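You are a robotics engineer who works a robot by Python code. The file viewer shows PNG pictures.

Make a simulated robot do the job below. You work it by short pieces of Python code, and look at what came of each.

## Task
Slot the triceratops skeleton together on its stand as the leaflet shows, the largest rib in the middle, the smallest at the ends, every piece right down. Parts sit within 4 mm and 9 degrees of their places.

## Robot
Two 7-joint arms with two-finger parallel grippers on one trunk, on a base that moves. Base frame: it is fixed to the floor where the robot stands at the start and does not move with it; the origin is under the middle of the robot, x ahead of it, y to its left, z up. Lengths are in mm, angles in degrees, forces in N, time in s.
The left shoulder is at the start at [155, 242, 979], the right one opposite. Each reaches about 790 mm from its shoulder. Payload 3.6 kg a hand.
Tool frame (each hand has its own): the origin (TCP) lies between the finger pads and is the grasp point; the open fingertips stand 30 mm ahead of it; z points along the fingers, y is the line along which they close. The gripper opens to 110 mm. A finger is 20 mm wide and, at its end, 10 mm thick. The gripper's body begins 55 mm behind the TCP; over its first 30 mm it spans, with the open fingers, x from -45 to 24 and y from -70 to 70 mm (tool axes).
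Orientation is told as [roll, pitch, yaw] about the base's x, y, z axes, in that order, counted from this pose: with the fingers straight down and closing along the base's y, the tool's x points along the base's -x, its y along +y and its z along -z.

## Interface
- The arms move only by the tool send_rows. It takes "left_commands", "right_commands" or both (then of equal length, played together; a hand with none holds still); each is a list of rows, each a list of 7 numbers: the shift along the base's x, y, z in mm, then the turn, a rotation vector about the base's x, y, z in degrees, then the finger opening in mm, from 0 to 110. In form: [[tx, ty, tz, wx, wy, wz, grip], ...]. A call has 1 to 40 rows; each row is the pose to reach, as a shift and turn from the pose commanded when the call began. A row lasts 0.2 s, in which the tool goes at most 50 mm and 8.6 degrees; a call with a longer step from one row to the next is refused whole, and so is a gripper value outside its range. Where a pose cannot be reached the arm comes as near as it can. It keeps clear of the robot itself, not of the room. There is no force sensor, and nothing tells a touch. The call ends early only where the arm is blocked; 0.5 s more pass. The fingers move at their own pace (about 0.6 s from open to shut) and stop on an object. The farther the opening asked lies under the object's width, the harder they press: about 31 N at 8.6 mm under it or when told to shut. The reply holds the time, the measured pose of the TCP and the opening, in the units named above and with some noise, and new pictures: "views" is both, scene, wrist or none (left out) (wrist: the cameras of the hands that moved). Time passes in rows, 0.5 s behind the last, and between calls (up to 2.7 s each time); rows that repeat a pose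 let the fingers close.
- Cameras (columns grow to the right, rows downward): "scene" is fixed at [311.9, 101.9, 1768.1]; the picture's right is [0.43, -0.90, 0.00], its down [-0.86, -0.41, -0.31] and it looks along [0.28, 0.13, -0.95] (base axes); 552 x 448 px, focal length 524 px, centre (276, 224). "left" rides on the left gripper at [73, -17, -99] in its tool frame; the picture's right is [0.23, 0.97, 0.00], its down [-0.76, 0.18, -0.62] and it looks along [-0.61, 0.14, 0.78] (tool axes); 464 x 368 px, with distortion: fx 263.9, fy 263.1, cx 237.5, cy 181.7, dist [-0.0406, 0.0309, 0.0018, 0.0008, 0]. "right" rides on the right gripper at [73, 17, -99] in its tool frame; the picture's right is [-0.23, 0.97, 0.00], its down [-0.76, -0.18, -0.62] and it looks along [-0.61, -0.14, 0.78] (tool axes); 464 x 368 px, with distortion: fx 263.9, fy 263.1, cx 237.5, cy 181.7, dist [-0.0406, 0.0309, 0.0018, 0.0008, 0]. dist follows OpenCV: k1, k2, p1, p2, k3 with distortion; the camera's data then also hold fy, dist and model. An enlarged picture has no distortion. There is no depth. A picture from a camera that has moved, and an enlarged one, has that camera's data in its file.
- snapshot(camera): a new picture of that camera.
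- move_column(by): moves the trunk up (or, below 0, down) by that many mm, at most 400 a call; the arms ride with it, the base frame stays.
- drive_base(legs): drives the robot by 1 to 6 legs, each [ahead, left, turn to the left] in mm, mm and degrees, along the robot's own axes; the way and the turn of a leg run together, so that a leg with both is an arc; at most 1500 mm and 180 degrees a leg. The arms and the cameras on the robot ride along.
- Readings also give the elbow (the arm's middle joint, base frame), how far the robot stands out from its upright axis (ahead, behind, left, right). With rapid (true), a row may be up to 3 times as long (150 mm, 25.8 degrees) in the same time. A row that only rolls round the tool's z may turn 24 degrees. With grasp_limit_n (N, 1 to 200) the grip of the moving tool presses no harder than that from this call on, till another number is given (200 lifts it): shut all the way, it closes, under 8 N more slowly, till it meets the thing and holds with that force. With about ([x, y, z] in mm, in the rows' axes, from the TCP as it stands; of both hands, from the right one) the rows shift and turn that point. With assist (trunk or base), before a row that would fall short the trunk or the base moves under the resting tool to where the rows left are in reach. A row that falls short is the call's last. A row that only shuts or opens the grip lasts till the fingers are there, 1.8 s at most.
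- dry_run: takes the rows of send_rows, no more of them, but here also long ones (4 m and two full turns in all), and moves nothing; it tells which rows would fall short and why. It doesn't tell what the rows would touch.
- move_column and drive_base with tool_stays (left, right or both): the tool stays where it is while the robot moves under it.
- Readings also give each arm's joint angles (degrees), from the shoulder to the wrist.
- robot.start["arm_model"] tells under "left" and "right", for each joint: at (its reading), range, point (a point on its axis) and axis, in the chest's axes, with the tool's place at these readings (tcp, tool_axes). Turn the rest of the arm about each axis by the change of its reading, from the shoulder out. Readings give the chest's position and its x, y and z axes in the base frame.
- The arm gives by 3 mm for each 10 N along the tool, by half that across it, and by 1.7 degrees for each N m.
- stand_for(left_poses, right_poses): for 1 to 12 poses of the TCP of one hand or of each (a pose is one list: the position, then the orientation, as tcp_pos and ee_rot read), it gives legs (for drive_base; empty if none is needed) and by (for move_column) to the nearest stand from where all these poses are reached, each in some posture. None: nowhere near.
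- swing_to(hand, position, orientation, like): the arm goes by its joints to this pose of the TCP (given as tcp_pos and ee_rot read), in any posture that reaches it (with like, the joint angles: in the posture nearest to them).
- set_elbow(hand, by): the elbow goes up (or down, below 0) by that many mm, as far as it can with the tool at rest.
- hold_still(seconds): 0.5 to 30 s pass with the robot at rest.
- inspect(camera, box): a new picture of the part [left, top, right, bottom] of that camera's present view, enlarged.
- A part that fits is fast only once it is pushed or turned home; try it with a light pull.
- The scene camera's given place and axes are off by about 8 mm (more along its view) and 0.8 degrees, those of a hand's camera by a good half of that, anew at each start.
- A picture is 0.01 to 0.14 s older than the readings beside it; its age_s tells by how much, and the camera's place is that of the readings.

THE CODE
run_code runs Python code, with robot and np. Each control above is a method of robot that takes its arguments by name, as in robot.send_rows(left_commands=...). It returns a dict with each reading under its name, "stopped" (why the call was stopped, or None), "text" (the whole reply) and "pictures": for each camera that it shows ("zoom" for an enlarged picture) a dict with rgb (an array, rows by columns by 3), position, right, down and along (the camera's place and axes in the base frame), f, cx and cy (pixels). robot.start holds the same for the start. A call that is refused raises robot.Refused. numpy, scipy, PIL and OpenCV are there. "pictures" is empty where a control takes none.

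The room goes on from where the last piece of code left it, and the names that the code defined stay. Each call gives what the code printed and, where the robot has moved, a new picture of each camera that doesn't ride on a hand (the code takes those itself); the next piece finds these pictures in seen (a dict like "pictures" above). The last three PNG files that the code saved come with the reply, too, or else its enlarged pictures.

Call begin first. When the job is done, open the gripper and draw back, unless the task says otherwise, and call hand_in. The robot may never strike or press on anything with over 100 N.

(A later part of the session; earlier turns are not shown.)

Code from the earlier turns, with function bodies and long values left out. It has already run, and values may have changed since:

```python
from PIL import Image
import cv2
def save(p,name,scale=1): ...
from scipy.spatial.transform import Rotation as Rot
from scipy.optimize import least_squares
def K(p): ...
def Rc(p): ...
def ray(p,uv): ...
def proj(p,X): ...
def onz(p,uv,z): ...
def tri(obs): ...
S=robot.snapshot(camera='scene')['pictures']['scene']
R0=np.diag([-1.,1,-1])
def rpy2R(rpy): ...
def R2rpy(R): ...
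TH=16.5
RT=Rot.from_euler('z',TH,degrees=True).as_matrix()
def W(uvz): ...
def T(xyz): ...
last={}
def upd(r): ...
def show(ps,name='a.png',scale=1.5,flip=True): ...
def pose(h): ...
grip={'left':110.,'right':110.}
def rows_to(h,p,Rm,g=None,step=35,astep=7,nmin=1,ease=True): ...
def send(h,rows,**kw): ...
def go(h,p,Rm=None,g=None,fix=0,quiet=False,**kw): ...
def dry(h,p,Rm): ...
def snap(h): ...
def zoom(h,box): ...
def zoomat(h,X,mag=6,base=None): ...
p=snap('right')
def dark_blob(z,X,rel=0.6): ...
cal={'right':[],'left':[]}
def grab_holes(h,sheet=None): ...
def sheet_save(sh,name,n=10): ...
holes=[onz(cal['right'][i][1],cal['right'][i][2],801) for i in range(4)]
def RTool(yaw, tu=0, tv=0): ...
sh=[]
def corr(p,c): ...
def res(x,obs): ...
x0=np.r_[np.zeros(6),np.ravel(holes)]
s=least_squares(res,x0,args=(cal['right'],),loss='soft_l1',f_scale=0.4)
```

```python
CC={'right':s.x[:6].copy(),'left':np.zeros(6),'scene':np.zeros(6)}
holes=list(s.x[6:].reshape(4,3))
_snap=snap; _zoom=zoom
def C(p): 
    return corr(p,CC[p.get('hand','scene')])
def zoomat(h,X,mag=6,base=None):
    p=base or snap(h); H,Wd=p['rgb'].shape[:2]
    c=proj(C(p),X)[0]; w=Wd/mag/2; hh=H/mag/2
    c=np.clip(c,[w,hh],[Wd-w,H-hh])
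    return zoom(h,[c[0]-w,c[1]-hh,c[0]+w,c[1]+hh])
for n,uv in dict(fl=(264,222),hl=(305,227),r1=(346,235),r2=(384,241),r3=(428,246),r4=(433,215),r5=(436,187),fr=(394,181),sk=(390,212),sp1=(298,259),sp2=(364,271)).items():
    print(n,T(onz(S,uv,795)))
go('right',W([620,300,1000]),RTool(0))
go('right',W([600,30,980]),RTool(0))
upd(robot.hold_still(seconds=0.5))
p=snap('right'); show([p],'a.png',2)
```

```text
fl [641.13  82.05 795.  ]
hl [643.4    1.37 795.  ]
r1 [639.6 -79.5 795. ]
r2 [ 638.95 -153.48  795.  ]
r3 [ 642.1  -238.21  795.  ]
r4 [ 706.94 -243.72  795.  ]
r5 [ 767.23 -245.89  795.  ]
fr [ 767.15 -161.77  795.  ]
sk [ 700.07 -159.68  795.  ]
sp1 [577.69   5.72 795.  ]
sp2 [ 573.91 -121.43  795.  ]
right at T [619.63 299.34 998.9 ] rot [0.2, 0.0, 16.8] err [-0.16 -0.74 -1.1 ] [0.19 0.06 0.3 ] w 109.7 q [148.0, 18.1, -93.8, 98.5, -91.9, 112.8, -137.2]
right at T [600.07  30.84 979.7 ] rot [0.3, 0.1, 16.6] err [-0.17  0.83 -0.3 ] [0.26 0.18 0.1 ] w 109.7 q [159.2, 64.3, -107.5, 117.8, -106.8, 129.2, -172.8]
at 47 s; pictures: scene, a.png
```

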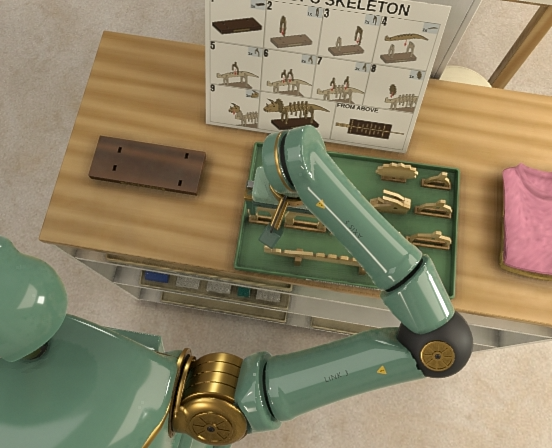

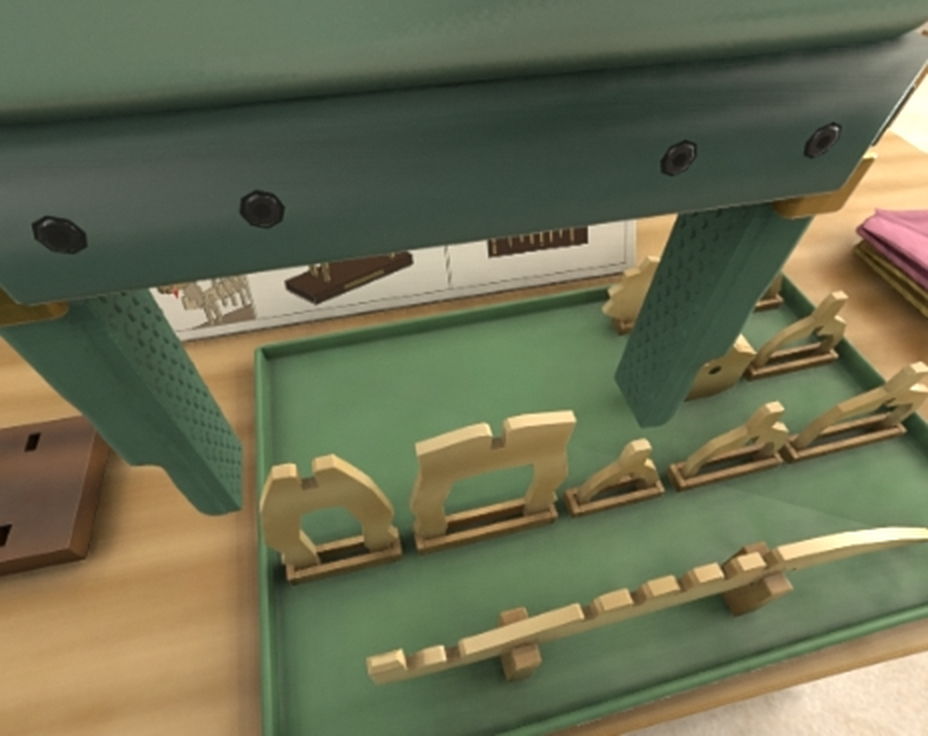

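```python
def tiles(h,pts,mag=5,pad=6,base=None):
    p=base or snap(h); H,Wd=p['rgb'].shape[:2]
    c=proj(C(p),pts); lo=np.maximum(c.min(0)-pad,0); hi=np.minimum(c.max(0)+pad,[Wd,H])
    w=int(Wd/mag); hh=int(H/mag); out=[]
    def st(a,b,s,M):
        if b-a<=s: return [int(np.clip((a+b-s)/2,0,M-s))]
        n=int(np.ceil((b-a-s)/(s*0.85)))+1
        return [int(x) for x in np.linspace(a,b-s,n)]
    for x in st(lo[0],hi[0],w,Wd):
        for y in st(lo[1],hi[1],hh,H):
            out.append(zoom(h,[x,y,x+w,y+hh]))
    return out
def pin(q,X):
    c=(X-q['position'])@Rc(q).T
    return np.stack([c[...,0]/c[...,2]*q['f']+q['cx'],c[...,1]/c[...,2]*q.get('fy',q['f'])+q['cy']],-1)
def sample(zs,X,cor=True):
    acc=np.zeros(X.shape[:2]+(3,));ws=np.zeros(X.shape[:2])
    for z in zs:
        q=C(z) if cor else z; uv=(pin(q,X)-.5).astype(np.float32); H,Wd=z['rgb'].shape[:2]
        w=np.clip(np.minimum(np.minimum(uv[...,0],Wd-1-uv[...,0]),np.minimum(uv[...,1],H-1-uv[...,1])),0,30)
        acc+=cv2.remap(z['rgb'],uv[...,0],uv[...,1],cv2.INTER_CUBIC)*w[...,None]; ws+=w
    return (acc/np.maximum(ws,1e-6)[...,None]).clip(0,255).astype(np.uint8)
def rect(zs,O,a,b,ar,br,s=6,grid=10):
    # image right = a, image up = b (world vectors), coordinates ar, br from O
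    A=np.arange(ar[0],ar[1],1/s)+.5/s;B=np.arange(br[1],br[0],-1/s)-.5/s
    X=np.array(O)+A[None,:,None]*np.array(a)+B[:,None,None]*np.array(b)
    im=np.ascontiguousarray(sample(zs,X))
    if grid:
        ov=im.copy()
        for x in np.arange(np.ceil(ar[0]/grid)*grid,ar[1],grid):
            k=int((x-ar[0])*s); cv2.line(ov,(k,0),(k,im.shape[0]),(0,255,255),1)
        for y in np.arange(np.ceil(br[0]/grid)*grid,br[1],grid):
            k=int((br[1]-y)*s); cv2.line(ov,(0,k),(im.shape[1],k),(0,255,255),1)
        im=cv2.addWeighted(ov,.3,im,.7,0)
        for x in np.arange(np.ceil(ar[0]/grid)*grid,ar[1],grid):
            cv2.putText(im,'%d'%x,(int((x-ar[0])*s)+1,10),0,.35,(255,255,255),1,cv2.LINE_AA)
        for y in np.arange(np.ceil(br[0]/grid)*grid,br[1],grid):
            cv2.putText(im,'%d'%y,(0,int((br[1]-y)*s)-2),0,.35,(255,255,255),1,cv2.LINE_AA)
    return im
def mosaic(zs,up=(0,0,1)):
    # one pinhole picture, turned by 180 degrees for hand cameras
    f=np.mean([z['f'] for z in zs]); lo=np.min([[-z['cx']/z['f'],-z['cy']/z['f']] for z in zs],0); hi=np.max([[(z['rgb'].shape[1]-z['cx'])/z['f'],(z['rgb'].shape[0]-z['cy'])/z['f']] for z in zs],0)
    n=((hi-lo)*f).astype(int); q={k:v for k,v in zs[0].items() if k!='rgb'}
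    xx,yy=np.meshgrid((np.arange(n[0])+.5)/f+lo[0],(np.arange(n[1])+.5)/f+lo[1])
    X=q['position']+np.stack([xx,yy,np.ones_like(xx)],-1)@Rc(q)*100
    q.update(rgb=sample(zs,X,cor=False),f=f,cx=-lo[0]*f,cy=-lo[1]*f); q.pop('fy',None); q.pop('dist',None)
    return q
def box(u,v,z): return W([[a,b,c] for a in u for b in v for c in z])
def out(im,name): Image.fromarray(np.ascontiguousarray(im)).save(name)
U,V,Z=RT[:,0],RT[:,1],RT[:,2]
views={}
views['legA']=tiles('right',box([615,635],[-50,120],[790,890]),4)
print(dry('right',W([520,20,945]),RTool(-15)))
m=mosaic(views['legA']); print(m['rgb'].shape); out(m['rgb'][::-1,::-1],'a.png')
```

```text
every row is in reach
(450, 901, 3)
at 47 s; pictures: scene, a.png
```

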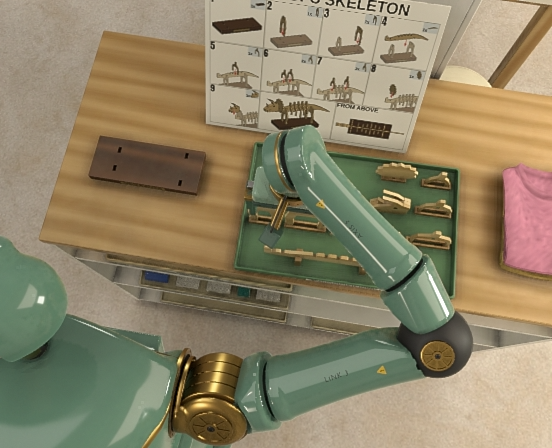

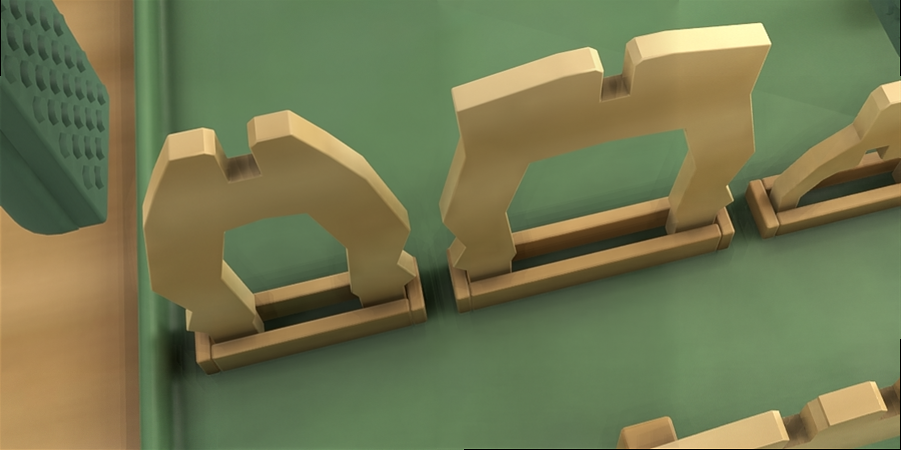

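```python
mA=m
go('right',W([520,20,945]),RTool(-15))
upd(robot.hold_still(seconds=0.5))
p=snap('right'); show([p],'b.png',1.5)
views['legB']=tiles('right',box([615,635],[-50,120],[790,890]),4)
mB=mosaic(views['legB']); print(mB['rgb'].shape); out(mB['rgb'][::-1,::-1],'a.png')
views['spB']=tiles('right',box([560,570],[-200,80],[790,850]),4)
```

```text
right at T [520.3   17.86 946.9 ] rot [0.1, 0.0, 1.4] err [ 0.89 -1.96  1.9 ] [ 0.1  0.  -0.1] w 109.7 q [156.7, 78.0, -98.6, 136.2, -108.8, 135.8, -153.4]
(612, 863, 3)
at 49 s; pictures: scene, b.png, a.png
```

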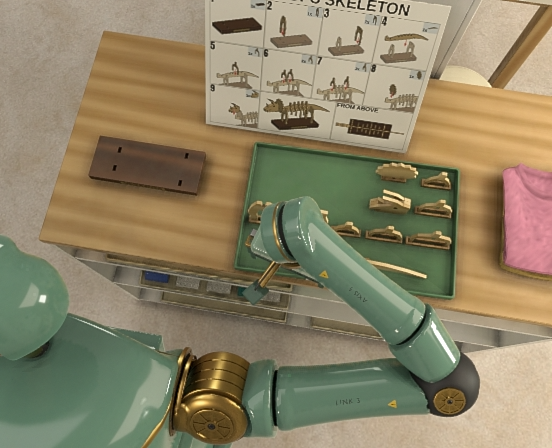

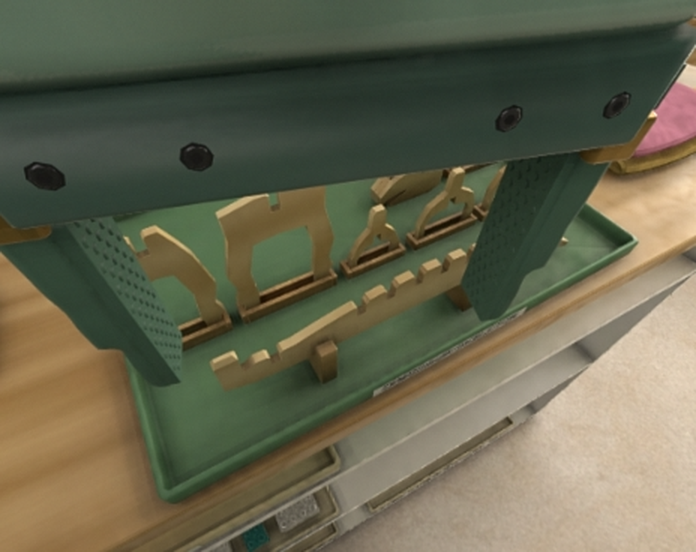

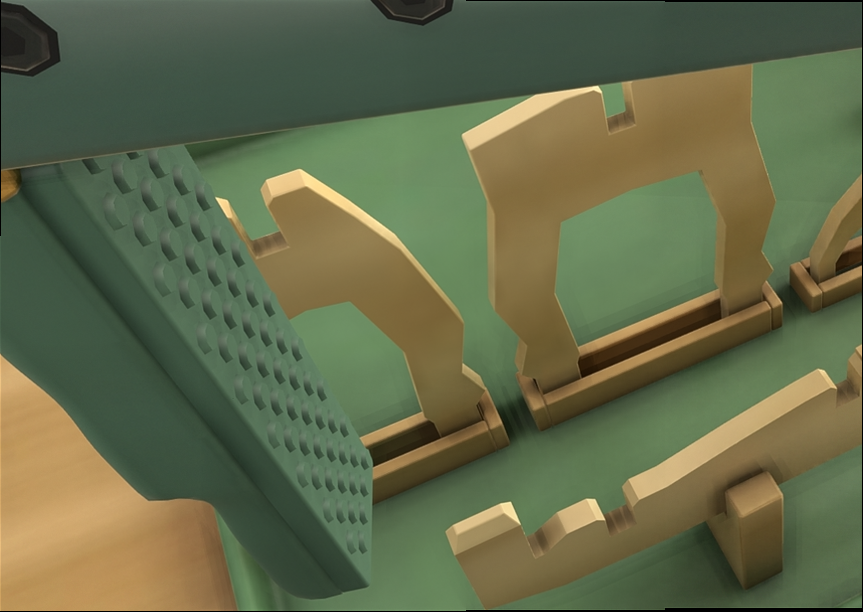

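```python
def F(m,xy): return (m['rgb'].shape[1]-xy[0],m['rgb'].shape[0]-xy[1])
def tri2(*a):
    X,e=tri([(C(m),F(m,xy)) for m,xy in zip(a[::2],a[1::2])]); return T(X),e
for n,a,b in [('h topL',(456,111),(471,147)),('h slotL',(601,100),(609,135)),('h slotR',(630,96),(635,124)),('h archL',(528,164),(561,221)),('h archR',(685,129),(698,170)),('f slotR',(260,177),(289,247)),('f archR',(309,213),(349,301)),('hold bot L',(459,311),(541,430)),('hold f bot R',(426,320),(508,443))]:
    print(n,tri2(mA,a,mB,b))
```

```text
h topL (array([632.63,  33.39, 889.09]), [1.41, 1.41])
h slotL (array([634.68,   1.49, 877.28]), [0.88, 0.88])
h slotR (array([633.09,  -4.66, 879.33]), [0.96, 0.96])
h archL (array([632.32,  18.25, 858.19]), [1.29, 1.29])
h archR (array([633.09, -19.75, 857.51]), [0.64, 0.64])
f slotR (array([631.76,  75.65, 879.91]), [1.33, 1.33])
f archR (array([632.08,  69.64, 857.78]), [0.81, 0.81])
hold bot L (array([628.14,  39.47, 783.38]), [1.22, 1.22])
hold f bot R (array([627.13,  49.22, 785.37]), [0.99, 0.99])
at 49 s; pictures: none, as the robot has not moved
```

```python
a=rect(views['legA'],W([632.5,0,0]),-V,Z,(-120,50),(780,905),6)
out(a,'a.png')
b=rect(views['legB'],W([632.5,0,0]),-V,Z,(-120,50),(780,905),6)
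out(b,'b.png')
m=mosaic(views['spB']); print(m['rgb'].shape); out(m['rgb'][::-1,::-1],'c.png'); mSB=m
```

```text
(641, 1078, 3)
at 49 s; pictures: a.png, b.png, c.png
```

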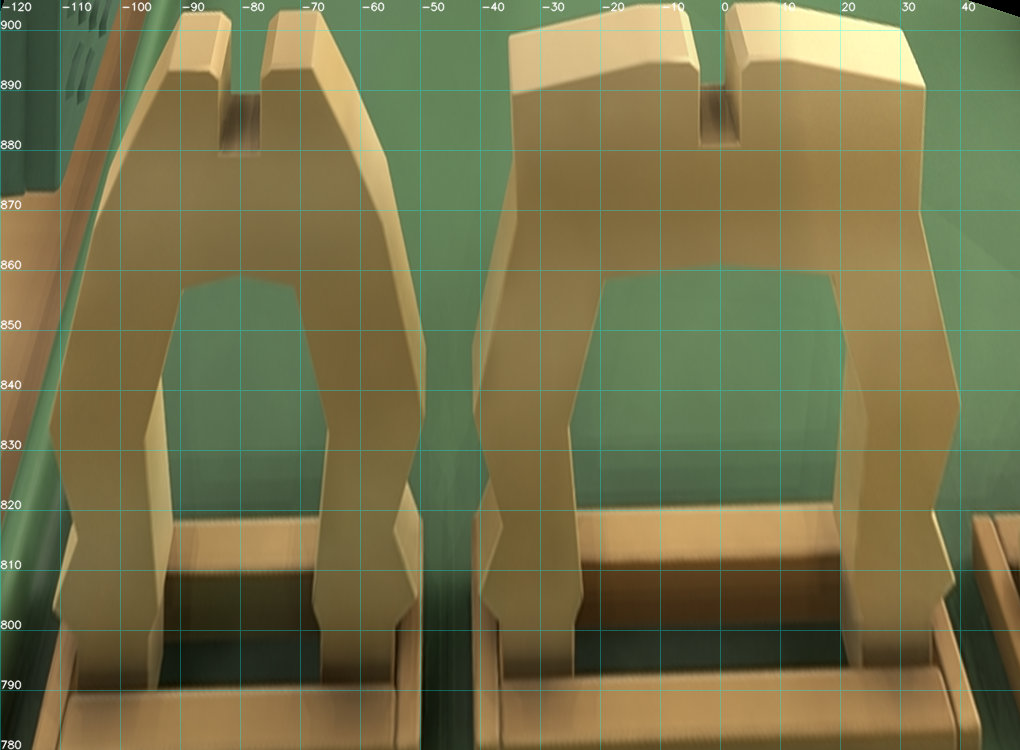

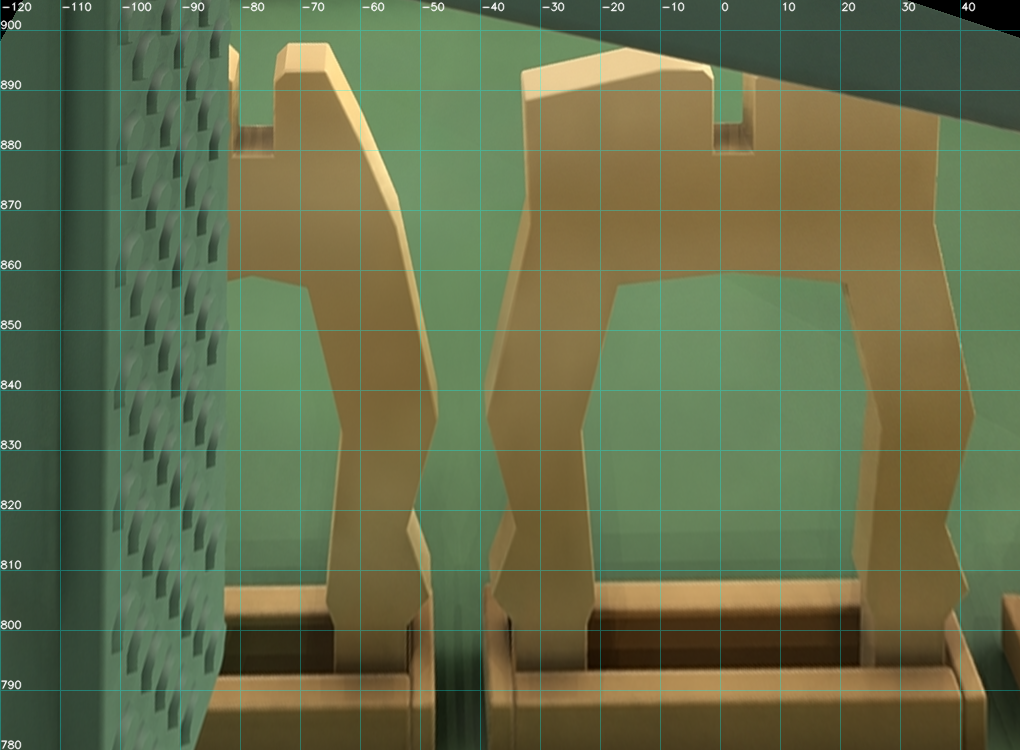

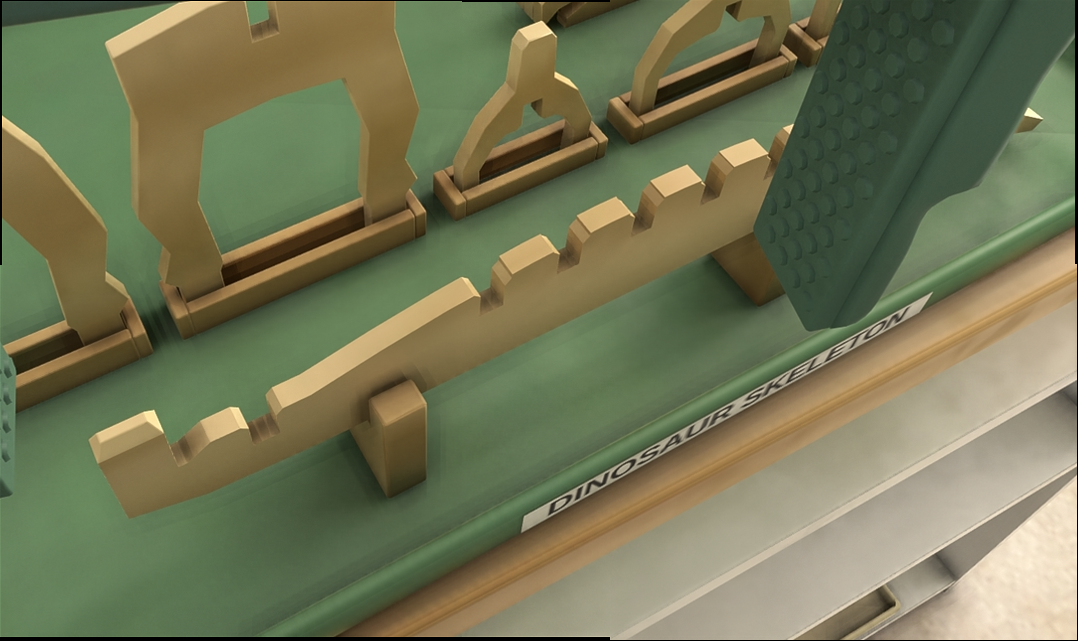

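```python
ims=[]
for k in [0,1,2,3,8,12,14,15,22,23]:
    i,z,u=cal['right'][k]
    O=onz(C(z),u,804)
    ims.append(rect([z],O,-V,U,(-7,7),(-11,11),18,grid=2))
out(np.vstack([np.hstack(ims[:5]),np.hstack(ims[5:])]),'a.png')
def look(h,campos,target,roll_up=(0,0,1),px=(237,100)):
    # tool pose so that the hand camera at campos sees target at pixel px, camera side of the tool towards roll_up
    sg=1 if h=='right' else -1
    cp=np.array([73,17*sg,-99.]); Rct=np.array([[-0.2274*sg,0.9738,0],[-0.762,-0.178*sg,-0.6226],[-0.606,-0.142*sg,0.7826]])
    d=Rct.T@np.array([(px[0]-237.5)/263.9,(px[1]-181.7)/263.1,1]); d/=np.linalg.norm(d)
    w=np.array(target,float)-campos; w/=np.linalg.norm(w)
    def fr(a,b):
        b=b-a*(a@b); b/=np.linalg.norm(b); return np.array([a,b,np.cross(a,b)]).T
    Rm=fr(w,np.array(roll_up,float))@fr(d,np.array([1.,0,0])).T
    return campos-Rm@cp,Rm
for up in [Z,-U,U]:
  for cp in [[700,680,880],[640,660,900]]:
    pp,Rm=look('left',W(cp),W([711,392,830]),up)
    print(T(pp),R2rpy(Rm),T(Rm[:,2]),dry('left',pp,Rm))
```

```text
[695.92 567.72 827.13] [175.03  79.16 -71.31] [ 0.12 -0.97  0.19] every row is in reach
[659.51 553.72 838.82] [175.03  83.49 -58.66] [ 0.34 -0.93  0.11] every row is in reach
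[737.41 565.06 851.56] [-85.62   3.12  -1.77] [-0.32 -0.95 -0.08] left hand would fall short: row 8, 9, 10, 11, 12, 13, 14, 15 (row 8: joint 1, 7 at its end (1 is at the shoulder); short by 16.0 mm and 5.0 degrees; another posture of the arm reaches the last pose; with assist the robot looks for a place from which the rows are in reach)
[701.57 558.09 864.74] [-80.42   1.59  10.4 ] [-0.11 -0.98 -0.17] left hand would fall short: row 9, 10, 11, 12, 13, 14 (row 9: joint 1, 7 at its end (1 is at the shoulder); short by 5.0 mm and 1.0 degrees; another posture of the arm reaches the last pose; with assist the robot looks for a place from which the rows are in reach)
[671.57 559.76 867.61] [  75.94    3.81 -140.97] [ 0.39 -0.89 -0.24] left hand would fall short: row 6, 7, 8, 9, 10, 11, 12, 13, 14, 15, 16, 17, 18, 19, 20, 21, 22, 23, 24, 25, 26 (row 6: joint 7 at its end (1 is at the shoulder); short by 10.0 mm and 7.0 degrees; another posture of the arm reaches the last pose; with assist the robot looks for a place from which the rows are in reach)
[637.74 538.04 876.78] [  72.96    8.35 -129.33] [ 0.57 -0.77 -0.29] left hand would fall short: row 6, 7, 8, 9, 10, 11, 12, 13, 14, 15, 16, 17, 18, 19, 20, 21, 22, 23, 24, 25 (row 6: joint 7 at its end (1 is at the shoulder); short by 6.0 mm and 4.0 degrees; another posture of the arm reaches the last pose; with assist the robot looks for a place from which the rows are in reach)
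at 49 s; pictures: scene, a.png
```

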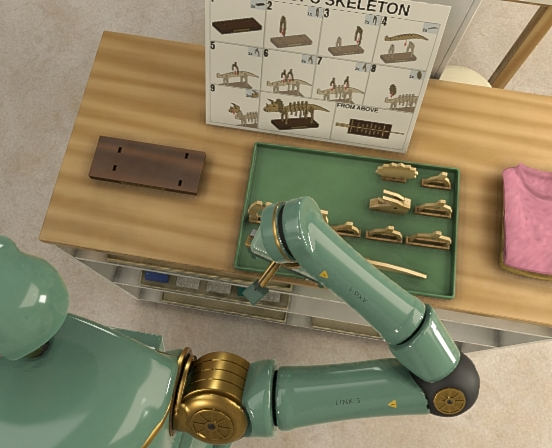

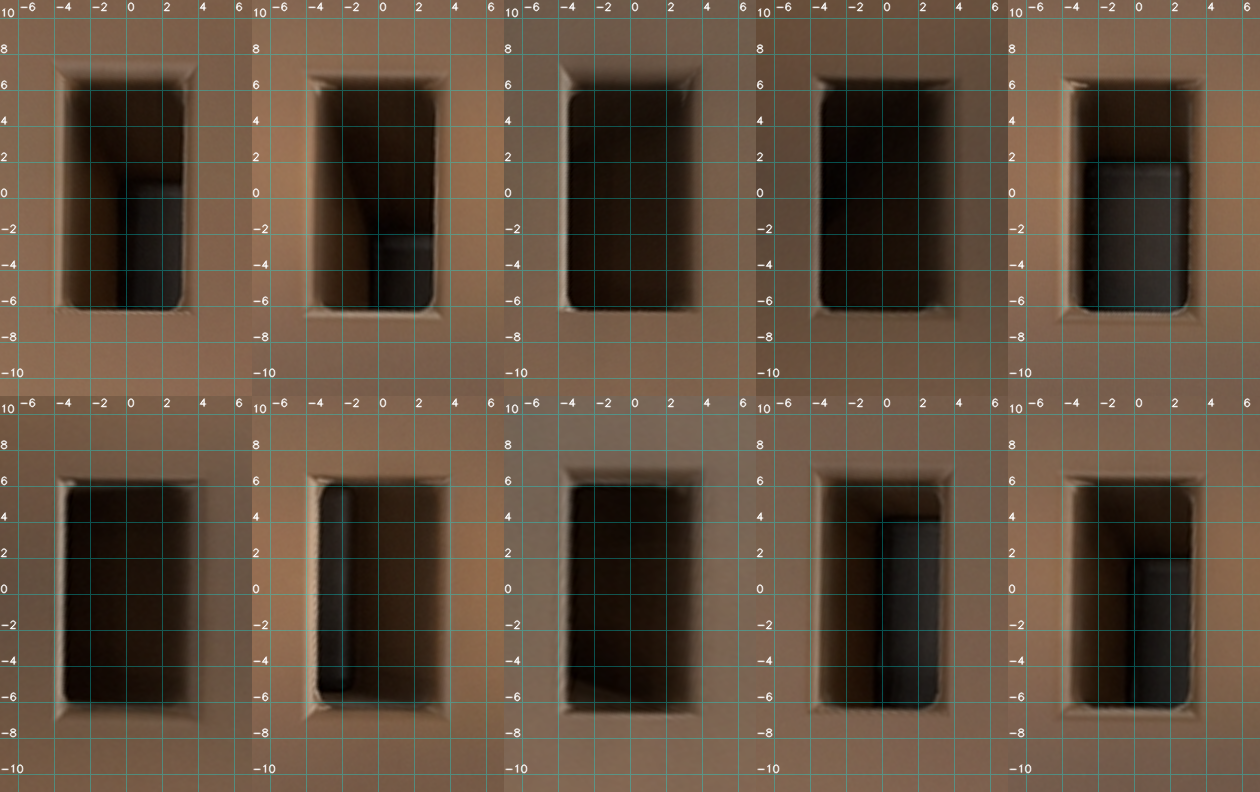

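```python
pl=snap('left')
print('cabinet on floor',T(onz(pl,(464-35/1.5,368-200/1.5),0)),T(onz(pl,(464-2/1.5,368-245/1.5),0)))
print('table corner',T(onz(pl,(464-437/1.5,368-488/1.5),784)),T(onz(S,(40,241),784)),T(onz(S,(104,31),784)))
print('leaflet',T(onz(S,(206,123),784)),T(onz(S,(405,152),784)))
ppL,RmL=look('left',W([700,680,930]),W([711,350,850]),Z)
print(T(ppL),T(RmL[:,2]),dry('left',ppL,RmL))
print(T(last['left_elbow']),T(pose('left')[0]))
```

```text
cabinet on floor [1451.24 2216.57    0.  ] [1181.33 2151.45    0.  ]
table corner [514.63 513.92 784.  ] [538.12 509.31 784.  ] [1034.58  511.04  784.  ]
leaflet [842.6  239.33 784.  ] [ 840.39 -180.59  784.  ]
[695.26 571.47 869.86] [ 0.12 -0.99  0.12] every row is in reach
[ 300.33  792.43 1199.9 ] [ 505.36  595.91 1049.6 ]
at 49 s; pictures: scene
```

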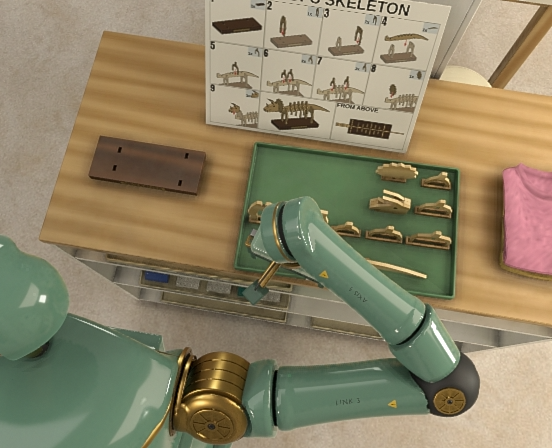

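```python
import warnings; warnings.filterwarnings('ignore')
go('left',ppL+W([0,20,100]),RmL)
go('left',ppL,RmL)
upd(robot.hold_still(seconds=0.5))
p=snap('left'); show([p],'a.png',2)
print(T(last['left_elbow']),last['chest position'],last['stands out'])
```

```text
left at T [693.41 591.   969.  ] rot [173.7, 82.8, -72.8] err [-1.64 -0.97 -0.86] [-0.18  0.11  0.11] w 110.0 q [-22.3, 112.5, 26.7, 101.9, 9.8, 77.9, -139.9]
left at T [696.06 569.67 870.9 ] rot [173.9, 83.1, -72.8] err [ 1.28 -1.5   1.04] [ 0.11  0.18 -0.09] w 110.0 q [-40.4, 118.0, 29.3, 99.5, 13.8, 80.2, -157.6]
[ 455.12  840.03 1023.  ] [179.7, 398.0, 981.3] [621.0, 307.0, 585.0, 606.0]
at 57 s; pictures: scene, a.png
```

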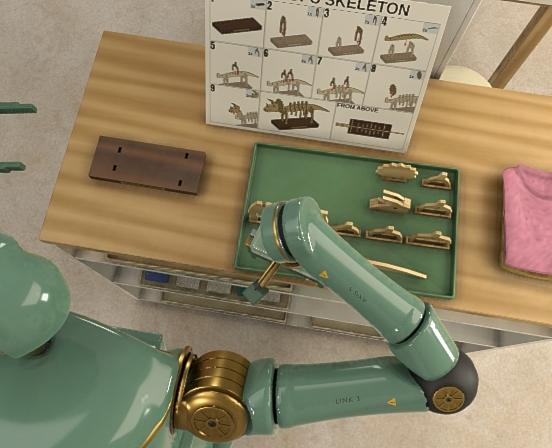

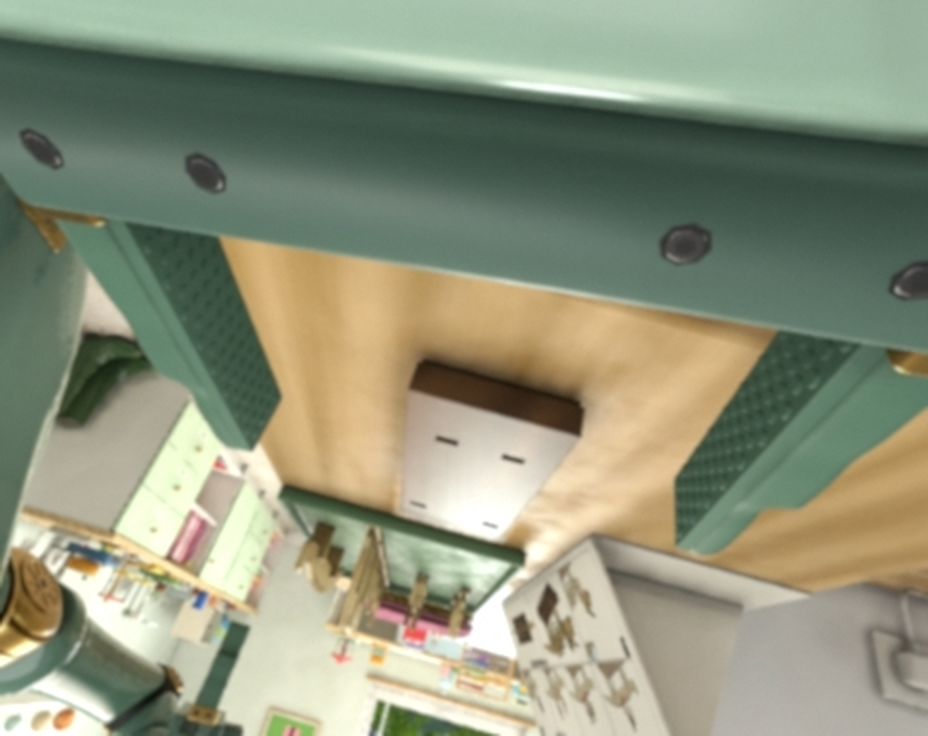

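```python
go('right',W([560,50,975]),RTool(-60),g=40)
go('right',W([635.5,79,945]),RTool(-90),g=30,fix=1)
upd(robot.hold_still(seconds=0.5))
p=snap('right'); show([p],'a.png',2)
zs=tiles('right',box([615,655],[40,120],[790,925]),5)
m=mosaic(zs); print(m['rgb'].shape); out(m['rgb'][::-1,::-1],'b.png')
```

```text
right at T [560.5   51.11 974.  ] rot [-0.3, 0.0, -43.4] err [ 0.16  1.21 -1.  ] [-0.22  0.21  0.1 ] w 40.0 q [144.4, 66.3, -84.9, 126.7, -111.6, 139.8, -107.4]
right at T [633.94  79.   945.5 ] rot [0.2, 0.1, -73.6] err [-1.49 -0.44  0.5 ] [ 0.15 -0.16 -0.1 ] w 29.6 q [136.5, 56.3, -87.1, 115.9, -115.6, 131.4, -75.1]
(1008, 614, 3)
at 62 s; pictures: scene, a.png, b.png
```

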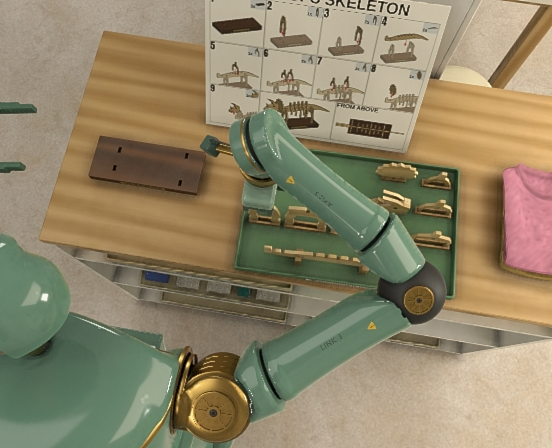

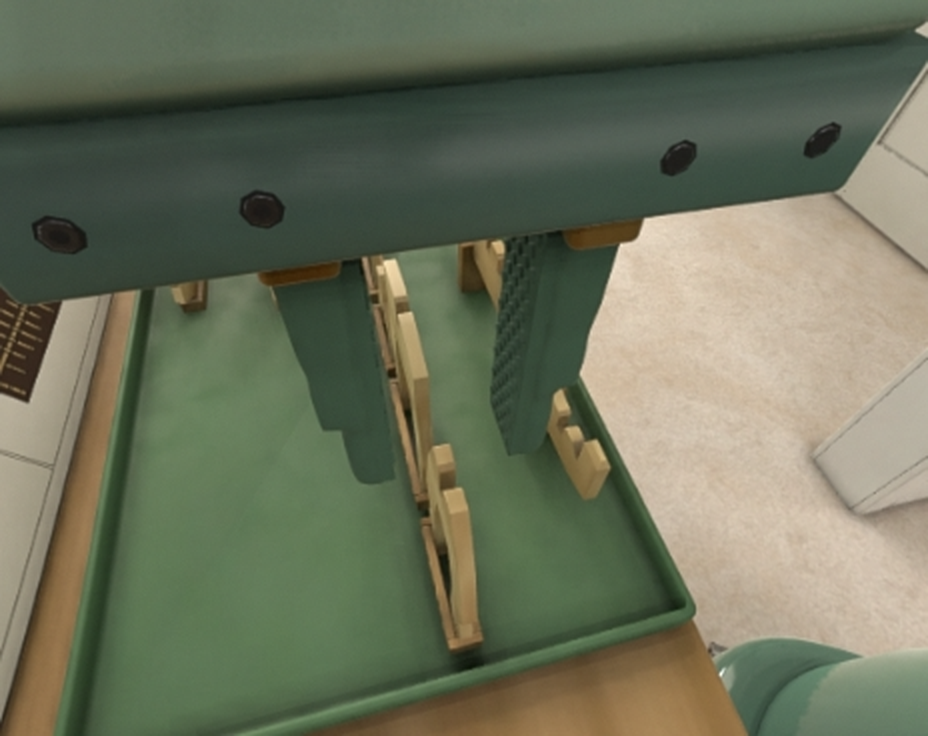

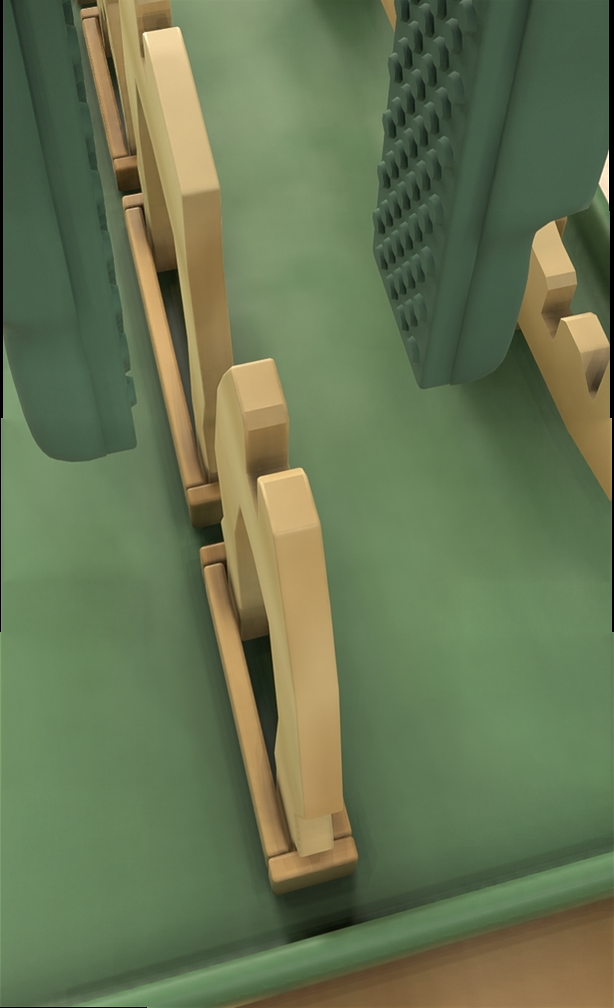

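```python
for xy in [(231,366),(273,358),(284,403),(243,410),(258,478),(302,468),(320,526),(275,535)]:
    print(T(onz(C(m),F(m,xy),893)))
Xl=W([635.5,79,893])
def step(h,d,w=(0,0,0),g=None,n=1,hold=0,**kw):
    d=W(d); w=W(w); g=grip[h] if g is None else g
    rows=[list(d*k/n)+list(w*k/n)+[g] for k in range(1,n+1)]; rows+=[rows[-1]]*hold
    return send(h,rows,**kw)
p0=snap('right'); c=proj(C(p0),Xl)[0]; bx=[c[0]-39,c[1]-31,c[0]+39,c[1]+31]
z0=zoom('right',bx); u0=proj(C(z0),Xl)[0]
tp=z0['rgb'][int(u0[1])-80:int(u0[1])+80,int(u0[0])-35:int(u0[0])+45]
def track():
    z=zoom('right',bx); r=cv2.matchTemplate(z['rgb'],tp,cv2.TM_CCOEFF_NORMED); y,x=np.unravel_index(r.argmax(),r.shape)
    return T(onz(C(z),(x+35+u0[0]%1,y+80+u0[1]%1),893))
cum=np.zeros(3)
for d in [(0,0,0),(1,0,0),(1,0,0),(1,0,0),(-1,0,0),(-1,0,0),(0,1,0),(0,1,0),(0,-1,0),(0,-1,0),(0,-1,0),(0,1,0),(0,0,1),(0,0,-1)]:
    step('right',d,hold=1); cum+=d
    print(cum,T(pose('right')[0]),last['right_ee_rot'],'leg seen at',track())
```

```text
[636.56  66.22 893.  ]
[630.91  66.31 893.  ]
[631.04  73.12 893.  ]
[636.4  72.9 893. ]
[636.59  82.54 893.  ]
[630.95  82.48 893.  ]
[630.65  90.38 893.  ]
[636.22  90.25 893.  ]
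[0. 0. 0.] [633.85  79.03 945.4 ] [0.2, 0.1, -73.6] leg seen at [635.5   78.99 893.  ]
[1. 0. 0.] [635.16  79.58 946.4 ] [0.1, 0.1, -73.6] leg seen at [634.51  78.11 893.  ]
[2. 0. 0.] [635.59  78.93 944.6 ] [0.2, 0.1, -73.6] leg seen at [634.61  78.74 893.  ]
[3. 0. 0.] [638.    77.91 945.7 ] [0.1, 0.1, -73.6] leg seen at [635.62  78.82 893.  ]
[2. 0. 0.] [636.42  77.85 946.5 ] [0.2, 0.1, -73.6] leg seen at [634.26  79.14 893.  ]
[1. 0. 0.] [635.29  78.61 945.8 ] [0.2, 0.1, -73.6] leg seen at [633.53  77.68 893.  ]
[1. 1. 0.] [634.76  80.01 945.  ] [0.2, 0.1, -73.6] leg seen at [634.22  79.63 893.  ]
[1. 2. 0.] [635.11  81.16 945.5 ] [0.2, 0.1, -73.6] leg seen at [634.69  78.95 893.  ]
[1. 1. 0.] [635.65  80.17 944.6 ] [0.2, 0.1, -73.6] leg seen at [634.03  78.11 893.  ]
[1. 0. 0.] [634.63  79.22 945.1 ] [0.2, 0.1, -73.6] leg seen at [634.22  79.87 893.  ]
[ 1. -1.  0.] [635.7   77.54 945.8 ] [0.2, 0.1, -73.6] leg seen at [634.77  78.92 893.  ]
[1. 0. 0.] [635.29  78.61 946.9 ] [0.2, 0.1, -73.6] leg seen at [633.73  79.04 893.  ]
[1. 0. 1.] [634.83  77.07 946.1 ] [0.2, 0.1, -73.6] leg seen at [634.76  78.93 893.  ]
[1. 0. 0.] [635.91  78.94 945.5 ] [0.2, 0.1, -73.6] leg seen at [635.17  77.65 893.  ]
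at 69 s; pictures: scene, 220_zoom.png, 222_zoom.png, 224_zoom.png
```

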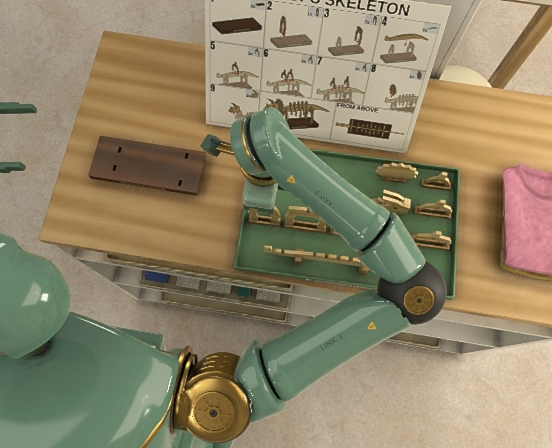

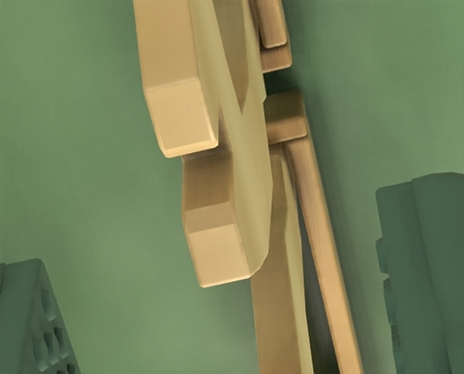

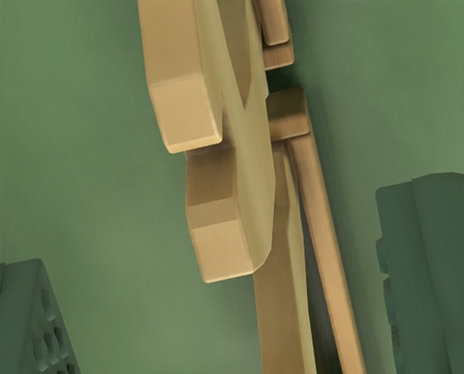

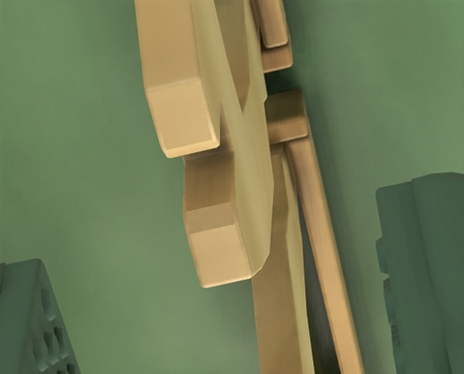

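```python
def track():
    z=zoom('right',bx); r=cv2.matchTemplate(z['rgb'],tp,cv2.TM_CCOEFF_NORMED); y,x=np.unravel_index(r.argmax(),r.shape)
    return T(Xl)-T(onz(C(z0),(x+35+u0[0]%1,y+80+u0[1]%1),893)),T(z['position']-z['tcp'])
for d in [(0,0,0),(0,0,0),(1,0,0),(1,0,0),(-1,0,0),(-1,0,0),(0,1,0),(0,1,0),(0,-1,0),(0,-1,0),(0,-1,0),(0,1,0),(-.5,0,0),(-.5,0,0)]:
    step('right',d,hold=1); cum+=d
    print(cum,T(pose('right')[0]),'true shift',*track())
Image.new('RGB',(8,8)).save('a.png')
```

```text
[1. 0. 0.] [635.88  78.85 945.5 ] true shift [ 1.13 -1.21  0.  ] [17.68 70.59 99.9 ]
[1. 0. 0.] [635.88  78.85 945.5 ] true shift [ 1.13 -1.21  0.  ] [17.68 70.59 99.9 ]
[2. 0. 0.] [636.19  78.13 946.2 ] true shift [ 1.72 -1.47  0.  ] [16.42 71.27 98.6 ]
[3. 0. 0.] [637.4   78.71 945.7 ] true shift [ 3.   -0.22  0.  ] [17.28 72.06 99.5 ]
[2. 0. 0.] [635.62  80.07 945.2 ] true shift [ 1.94 -0.09  0.  ] [17.69 72.04 99.3 ]
[1. 0. 0.] [635.27  79.97 945.6 ] true shift [ 1.42 -0.45  0.  ] [17.79 72.01 99.4 ]
[1. 1. 0.] [634.76  80.01 946.8 ] true shift [1.11 0.1  0.  ] [17.73 71.82 98.3 ]
[1. 2. 0.] [635.7  81.4 945.1] true shift [1.4  1.36 0.  ] [16.79 71.47 99.6 ]
[1. 1. 0.] [635.89  79.58 945.  ] true shift [1.19 0.45 0.  ] [16.55 71.02 99.  ]
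[1. 0. 0.] [635.5   77.92 945.4 ] true shift [ 0.92 -0.69  0.  ] [16.79 72.52 98.3 ]
[ 1. -1.  0.] [635.49  78.23 945.5 ] true shift [ 0.95 -1.53  0.  ] [16.93 71.23 98.5 ]
[1. 0. 0.] [634.81  79.48 946.1 ] true shift [ 0.54 -0.96  0.  ] [17.3  71.43 98.  ]
[0.5 0.  0. ] [634.81  79.48 946.1 ] true shift [ 0.46 -0.82  0.  ] [17.3  71.43 98.  ]
[0. 0. 0.] [634.84  79.57 946.1 ] true shift [ 0.46 -0.82  0.  ] [17.27 71.33 98.  ]
at 77 s; pictures: scene, a.png
```

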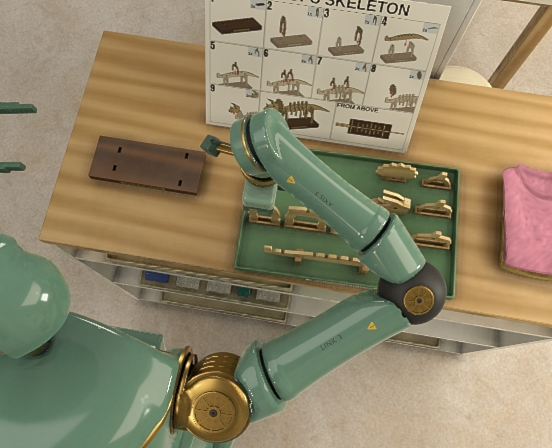

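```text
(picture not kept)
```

```python
cmd={'right':[W([634.4,78.9,945.6]),rpy2R([0.15,0.05,-73.55])],'left':list(pose('left'))}
def rows_to(h,p,Rm,g=None,step=35,astep=7,nmin=1,ease=True):
    p0,Rr=cmd[h]; d=np.array(p,float)-p0; w=Rot.from_matrix(Rm@Rr.T).as_rotvec(degrees=True)
    g=grip[h] if g is None else g
    n=max(nmin,int(np.ceil(np.linalg.norm(d)/step)),int(np.ceil(np.linalg.norm(w)/astep)))
    s=list(np.arange(1,n+1)/n)
    if ease and n>1: s=[0.4/n]+s[:-1]+[1-0.35/n,1.0]
    return [list(d*k)+list(w*k)+[g] for k in s]
def send(h,rows,**kw):
    r=upd(robot.send_rows(**{h+'_commands':[[float(x) for x in q] for q in rows]},views='none',**kw))
    grip[h]=rows[-1][6]
    cmd[h]=[cmd[h][0]+np.array(rows[-1][:3]),Rot.from_rotvec(rows[-1][3:6],degrees=True).as_matrix()@cmd[h][1]]
    if r['stopped']: print('STOPPED',r['stopped']); cmd[h]=list(pose(h))
    return r
def stat(h):
    e=T(pose(h)[0]-cmd[h][0]); ea=T(Rot.from_matrix(pose(h)[1]@cmd[h][1].T).as_rotvec(degrees=True))
    print(h,'cmd',T(cmd[h][0]),'err',e,ea,'w',last[h+'_width'],'q',np.round(last[h+'_joint angles']).astype(int))
def go(h,p,Rm=None,g=None,quiet=False,hold=1,skw={},**kw):
    if Rm is None: Rm=cmd[h][1]
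    rows=rows_to(h,p,Rm,g,**kw); rows+=[rows[-1]]*hold
    r=send(h,rows,**skw)
    if not quiet: stat(h)
    if r['stopped']: raise RuntimeError('stopped: '+str(r['stopped']))
    return r
def setgrip(h,g,n=3,**kw):
    r=send(h,[[0,0,0,0,0,0,g]]*n,**kw); stat(h); return r
# nominal camera in the tool frame, from the average of all calibration pictures
zz=[z for i,z,u in cal['right']]
cpos=np.mean([z['Rt'].T@(z['position']-z['tcp']) for z in zz],0); cR=Rot.from_matrix([Rc(z)@z['Rt'] for z in zz]).mean().as_matrix()
print(cpos,cR)
def intool(z):
    q=dict(z); q['position']=cpos.copy(); q['right'],q['down'],q['along']=cR; return corr(q,CC['right'])
def tool2w(Pt,h='right'): return np.array(Pt,float)@cmd[h][1].T+cmd[h][0]
def draw(m,q,P,col=(255,0,0),closed=False,th=1):
    uv=pin(q,np.array(P,float))-.5
    cv2.polylines(m['rgb'],[np.round(uv*16).astype(np.int32)],closed,col,th,cv2.LINE_AA,4)
setgrip('right',6)
zs=tiles('right',tool2w([[-12,-16,0],[12,16,0],[12,-16,35],[12,16,35],[12,0,-20]]),6)
m=mosaic(zs); q=intool(m)
for y in(-3,3): draw(m,q,[[10,y,-20],[10,y,30],[-10,y,30],[-10,y,-20]])
draw(m,q,[[10,-13,30],[10,13,30]],(0,255,255));draw(m,q,[[10,-13,0],[10,13,0]],(0,255,255))
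show([m],'a.png',1.5)
```

```text
[ 72.32  16.63 -98.59] [[-0.23  0.97  0.  ]
 [-0.76 -0.18 -0.62]
 [-0.61 -0.14  0.78]]
right cmd [634.4  78.9 945.6] err [-0.26  0.05 -0.3 ] [ 0.05  0.05 -0.05] w 5.8 q [ 137   56  -87  116 -116  132  -75]
at 78 s; pictures: scene, a.png
```

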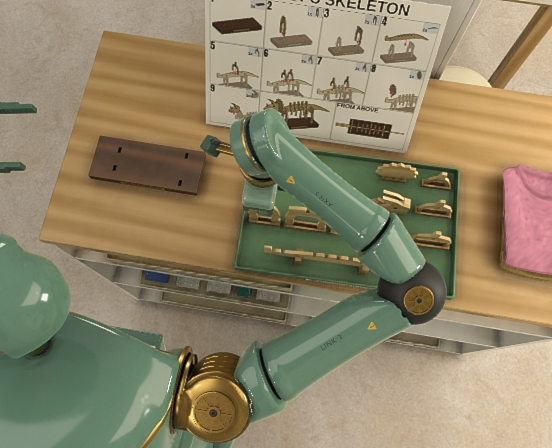

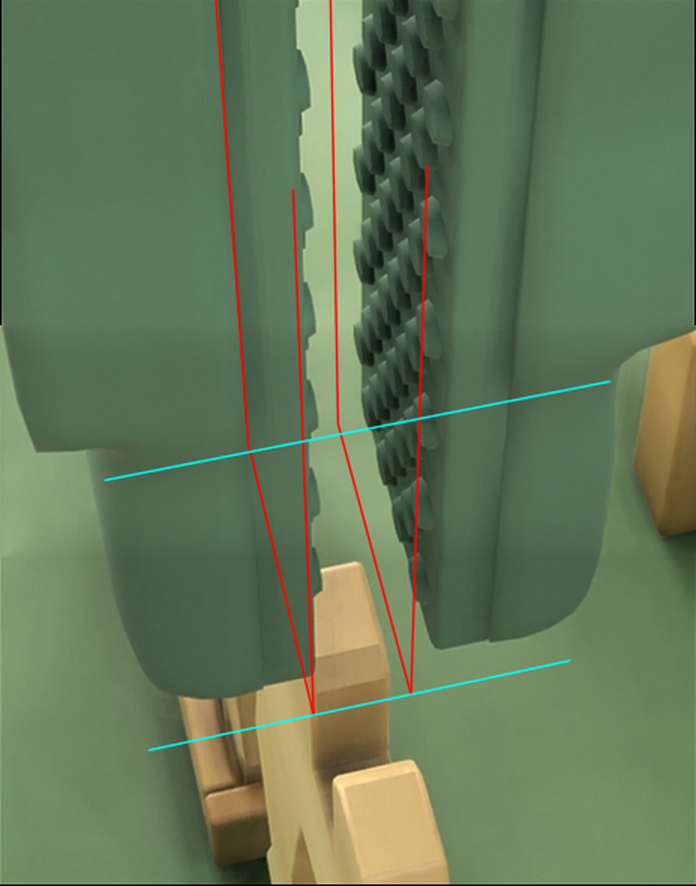

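```python
setgrip('right',26)
go('right',W([634.2,78.7,912]),RTool(-90),step=15)
go('right',W([634.2,78.7,893]),step=10)
m=mosaic(tiles('right',tool2w([[-30,-16,0],[30,16,0],[35,-16,105],[35,16,105],[12,0,-20]]),3)); 
setgrip('right',0,n=5)
m2=mosaic(tiles('right',tool2w([[-30,-16,0],[30,16,0],[35,-16,105],[35,16,105],[12,0,-20]]),3)); 
show([m,m2],'a.png',1.2)
```

```text
right cmd [634.4  78.9 945.6] err [ 0.22 -0.1  -0.5 ] [ 0.05  0.05 -0.05] w 25.6 q [ 137   56  -87  116 -116  132  -75]
right cmd [634.2  78.7 912. ] err [-0.42 -1.32 -0.7 ] [ 0.1 -0.1 -0.1] w 25.6 q [ 132   58  -87  119 -117  127  -72]
right cmd [634.2  78.7 893. ] err [ 0.    0.12 -0.5 ] [ 0.1 -0.1 -0.1] w 25.6 q [ 129   59  -87  121 -118  124  -70]
right cmd [634.2  78.7 893. ] err [-0.16 -0.77 -0.2 ] [ 0.   0.7 -0.1] w 5.9 q [ 129   58  -88  120 -117  124  -70]
at 83 s; pictures: scene, a.png
```

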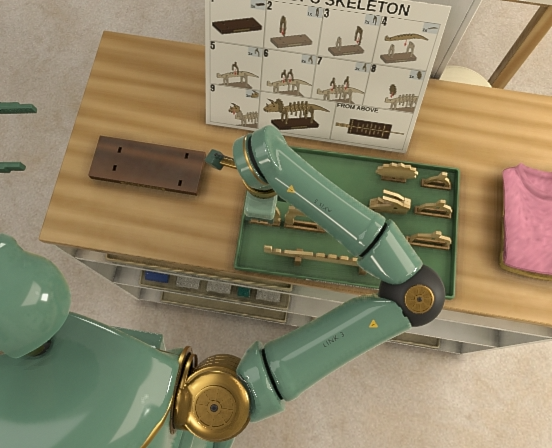

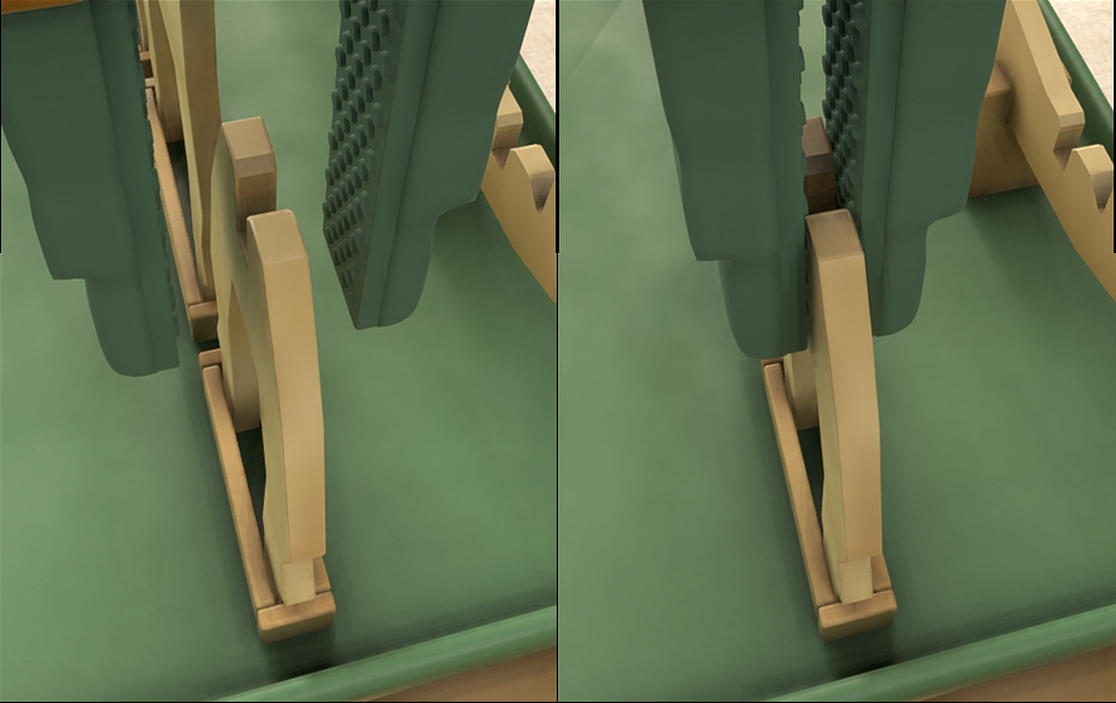

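```python
go('right',W([634.2,78.7,915]),step=6)
go('right',W([634.2,78.7,960]),step=20)
m=mosaic(tiles('right',tool2w([[-30,-16,0],[30,16,0],[35,-16,105],[35,16,105],[12,0,-20]]),3)); 
go('right',W([660,250,965]),RTool(-45))
go('right',W([711,392.4,935]),RTool(-0.6))
upd(robot.hold_still(seconds=0.5))
m2=mosaic(tiles('right',tool2w([[-30,-16,0],[30,16,0],[35,-16,135],[35,16,135],[12,0,-20]]),3)); 
show([m,m2],'a.png',1.2)
ml=mosaic(tiles('left',box([670,750],[392],[790,950]),4)); out(ml['rgb'],'b.png')
```

```text
right cmd [634.2  78.7 915. ] err [-0.74 -1.33  0.9 ] [ 0.   0.7 -0.1] w 5.9 q [ 132   58  -87  118 -116  128  -72]
right cmd [634.2  78.7 960. ] err [ 0.59 -0.36  0.5 ] [ 0.   0.7 -0.1] w 5.9 q [ 139   55  -88  114 -115  134  -77]
right cmd [660. 250. 965.] err [ 0.75  1.18 -1.7 ] [-0.42  0.14 -0.2 ] w 5.9 q [ 137   25  -86   99 -109  125 -101]
right cmd [711.  392.4 935. ] err [0.03 0.02 0.9 ] [-0.4  0.   0.1] w 5.9 q [ 136   -3  -94   67 -106  116 -148]
at 90 s; pictures: scene, a.png, b.png
```

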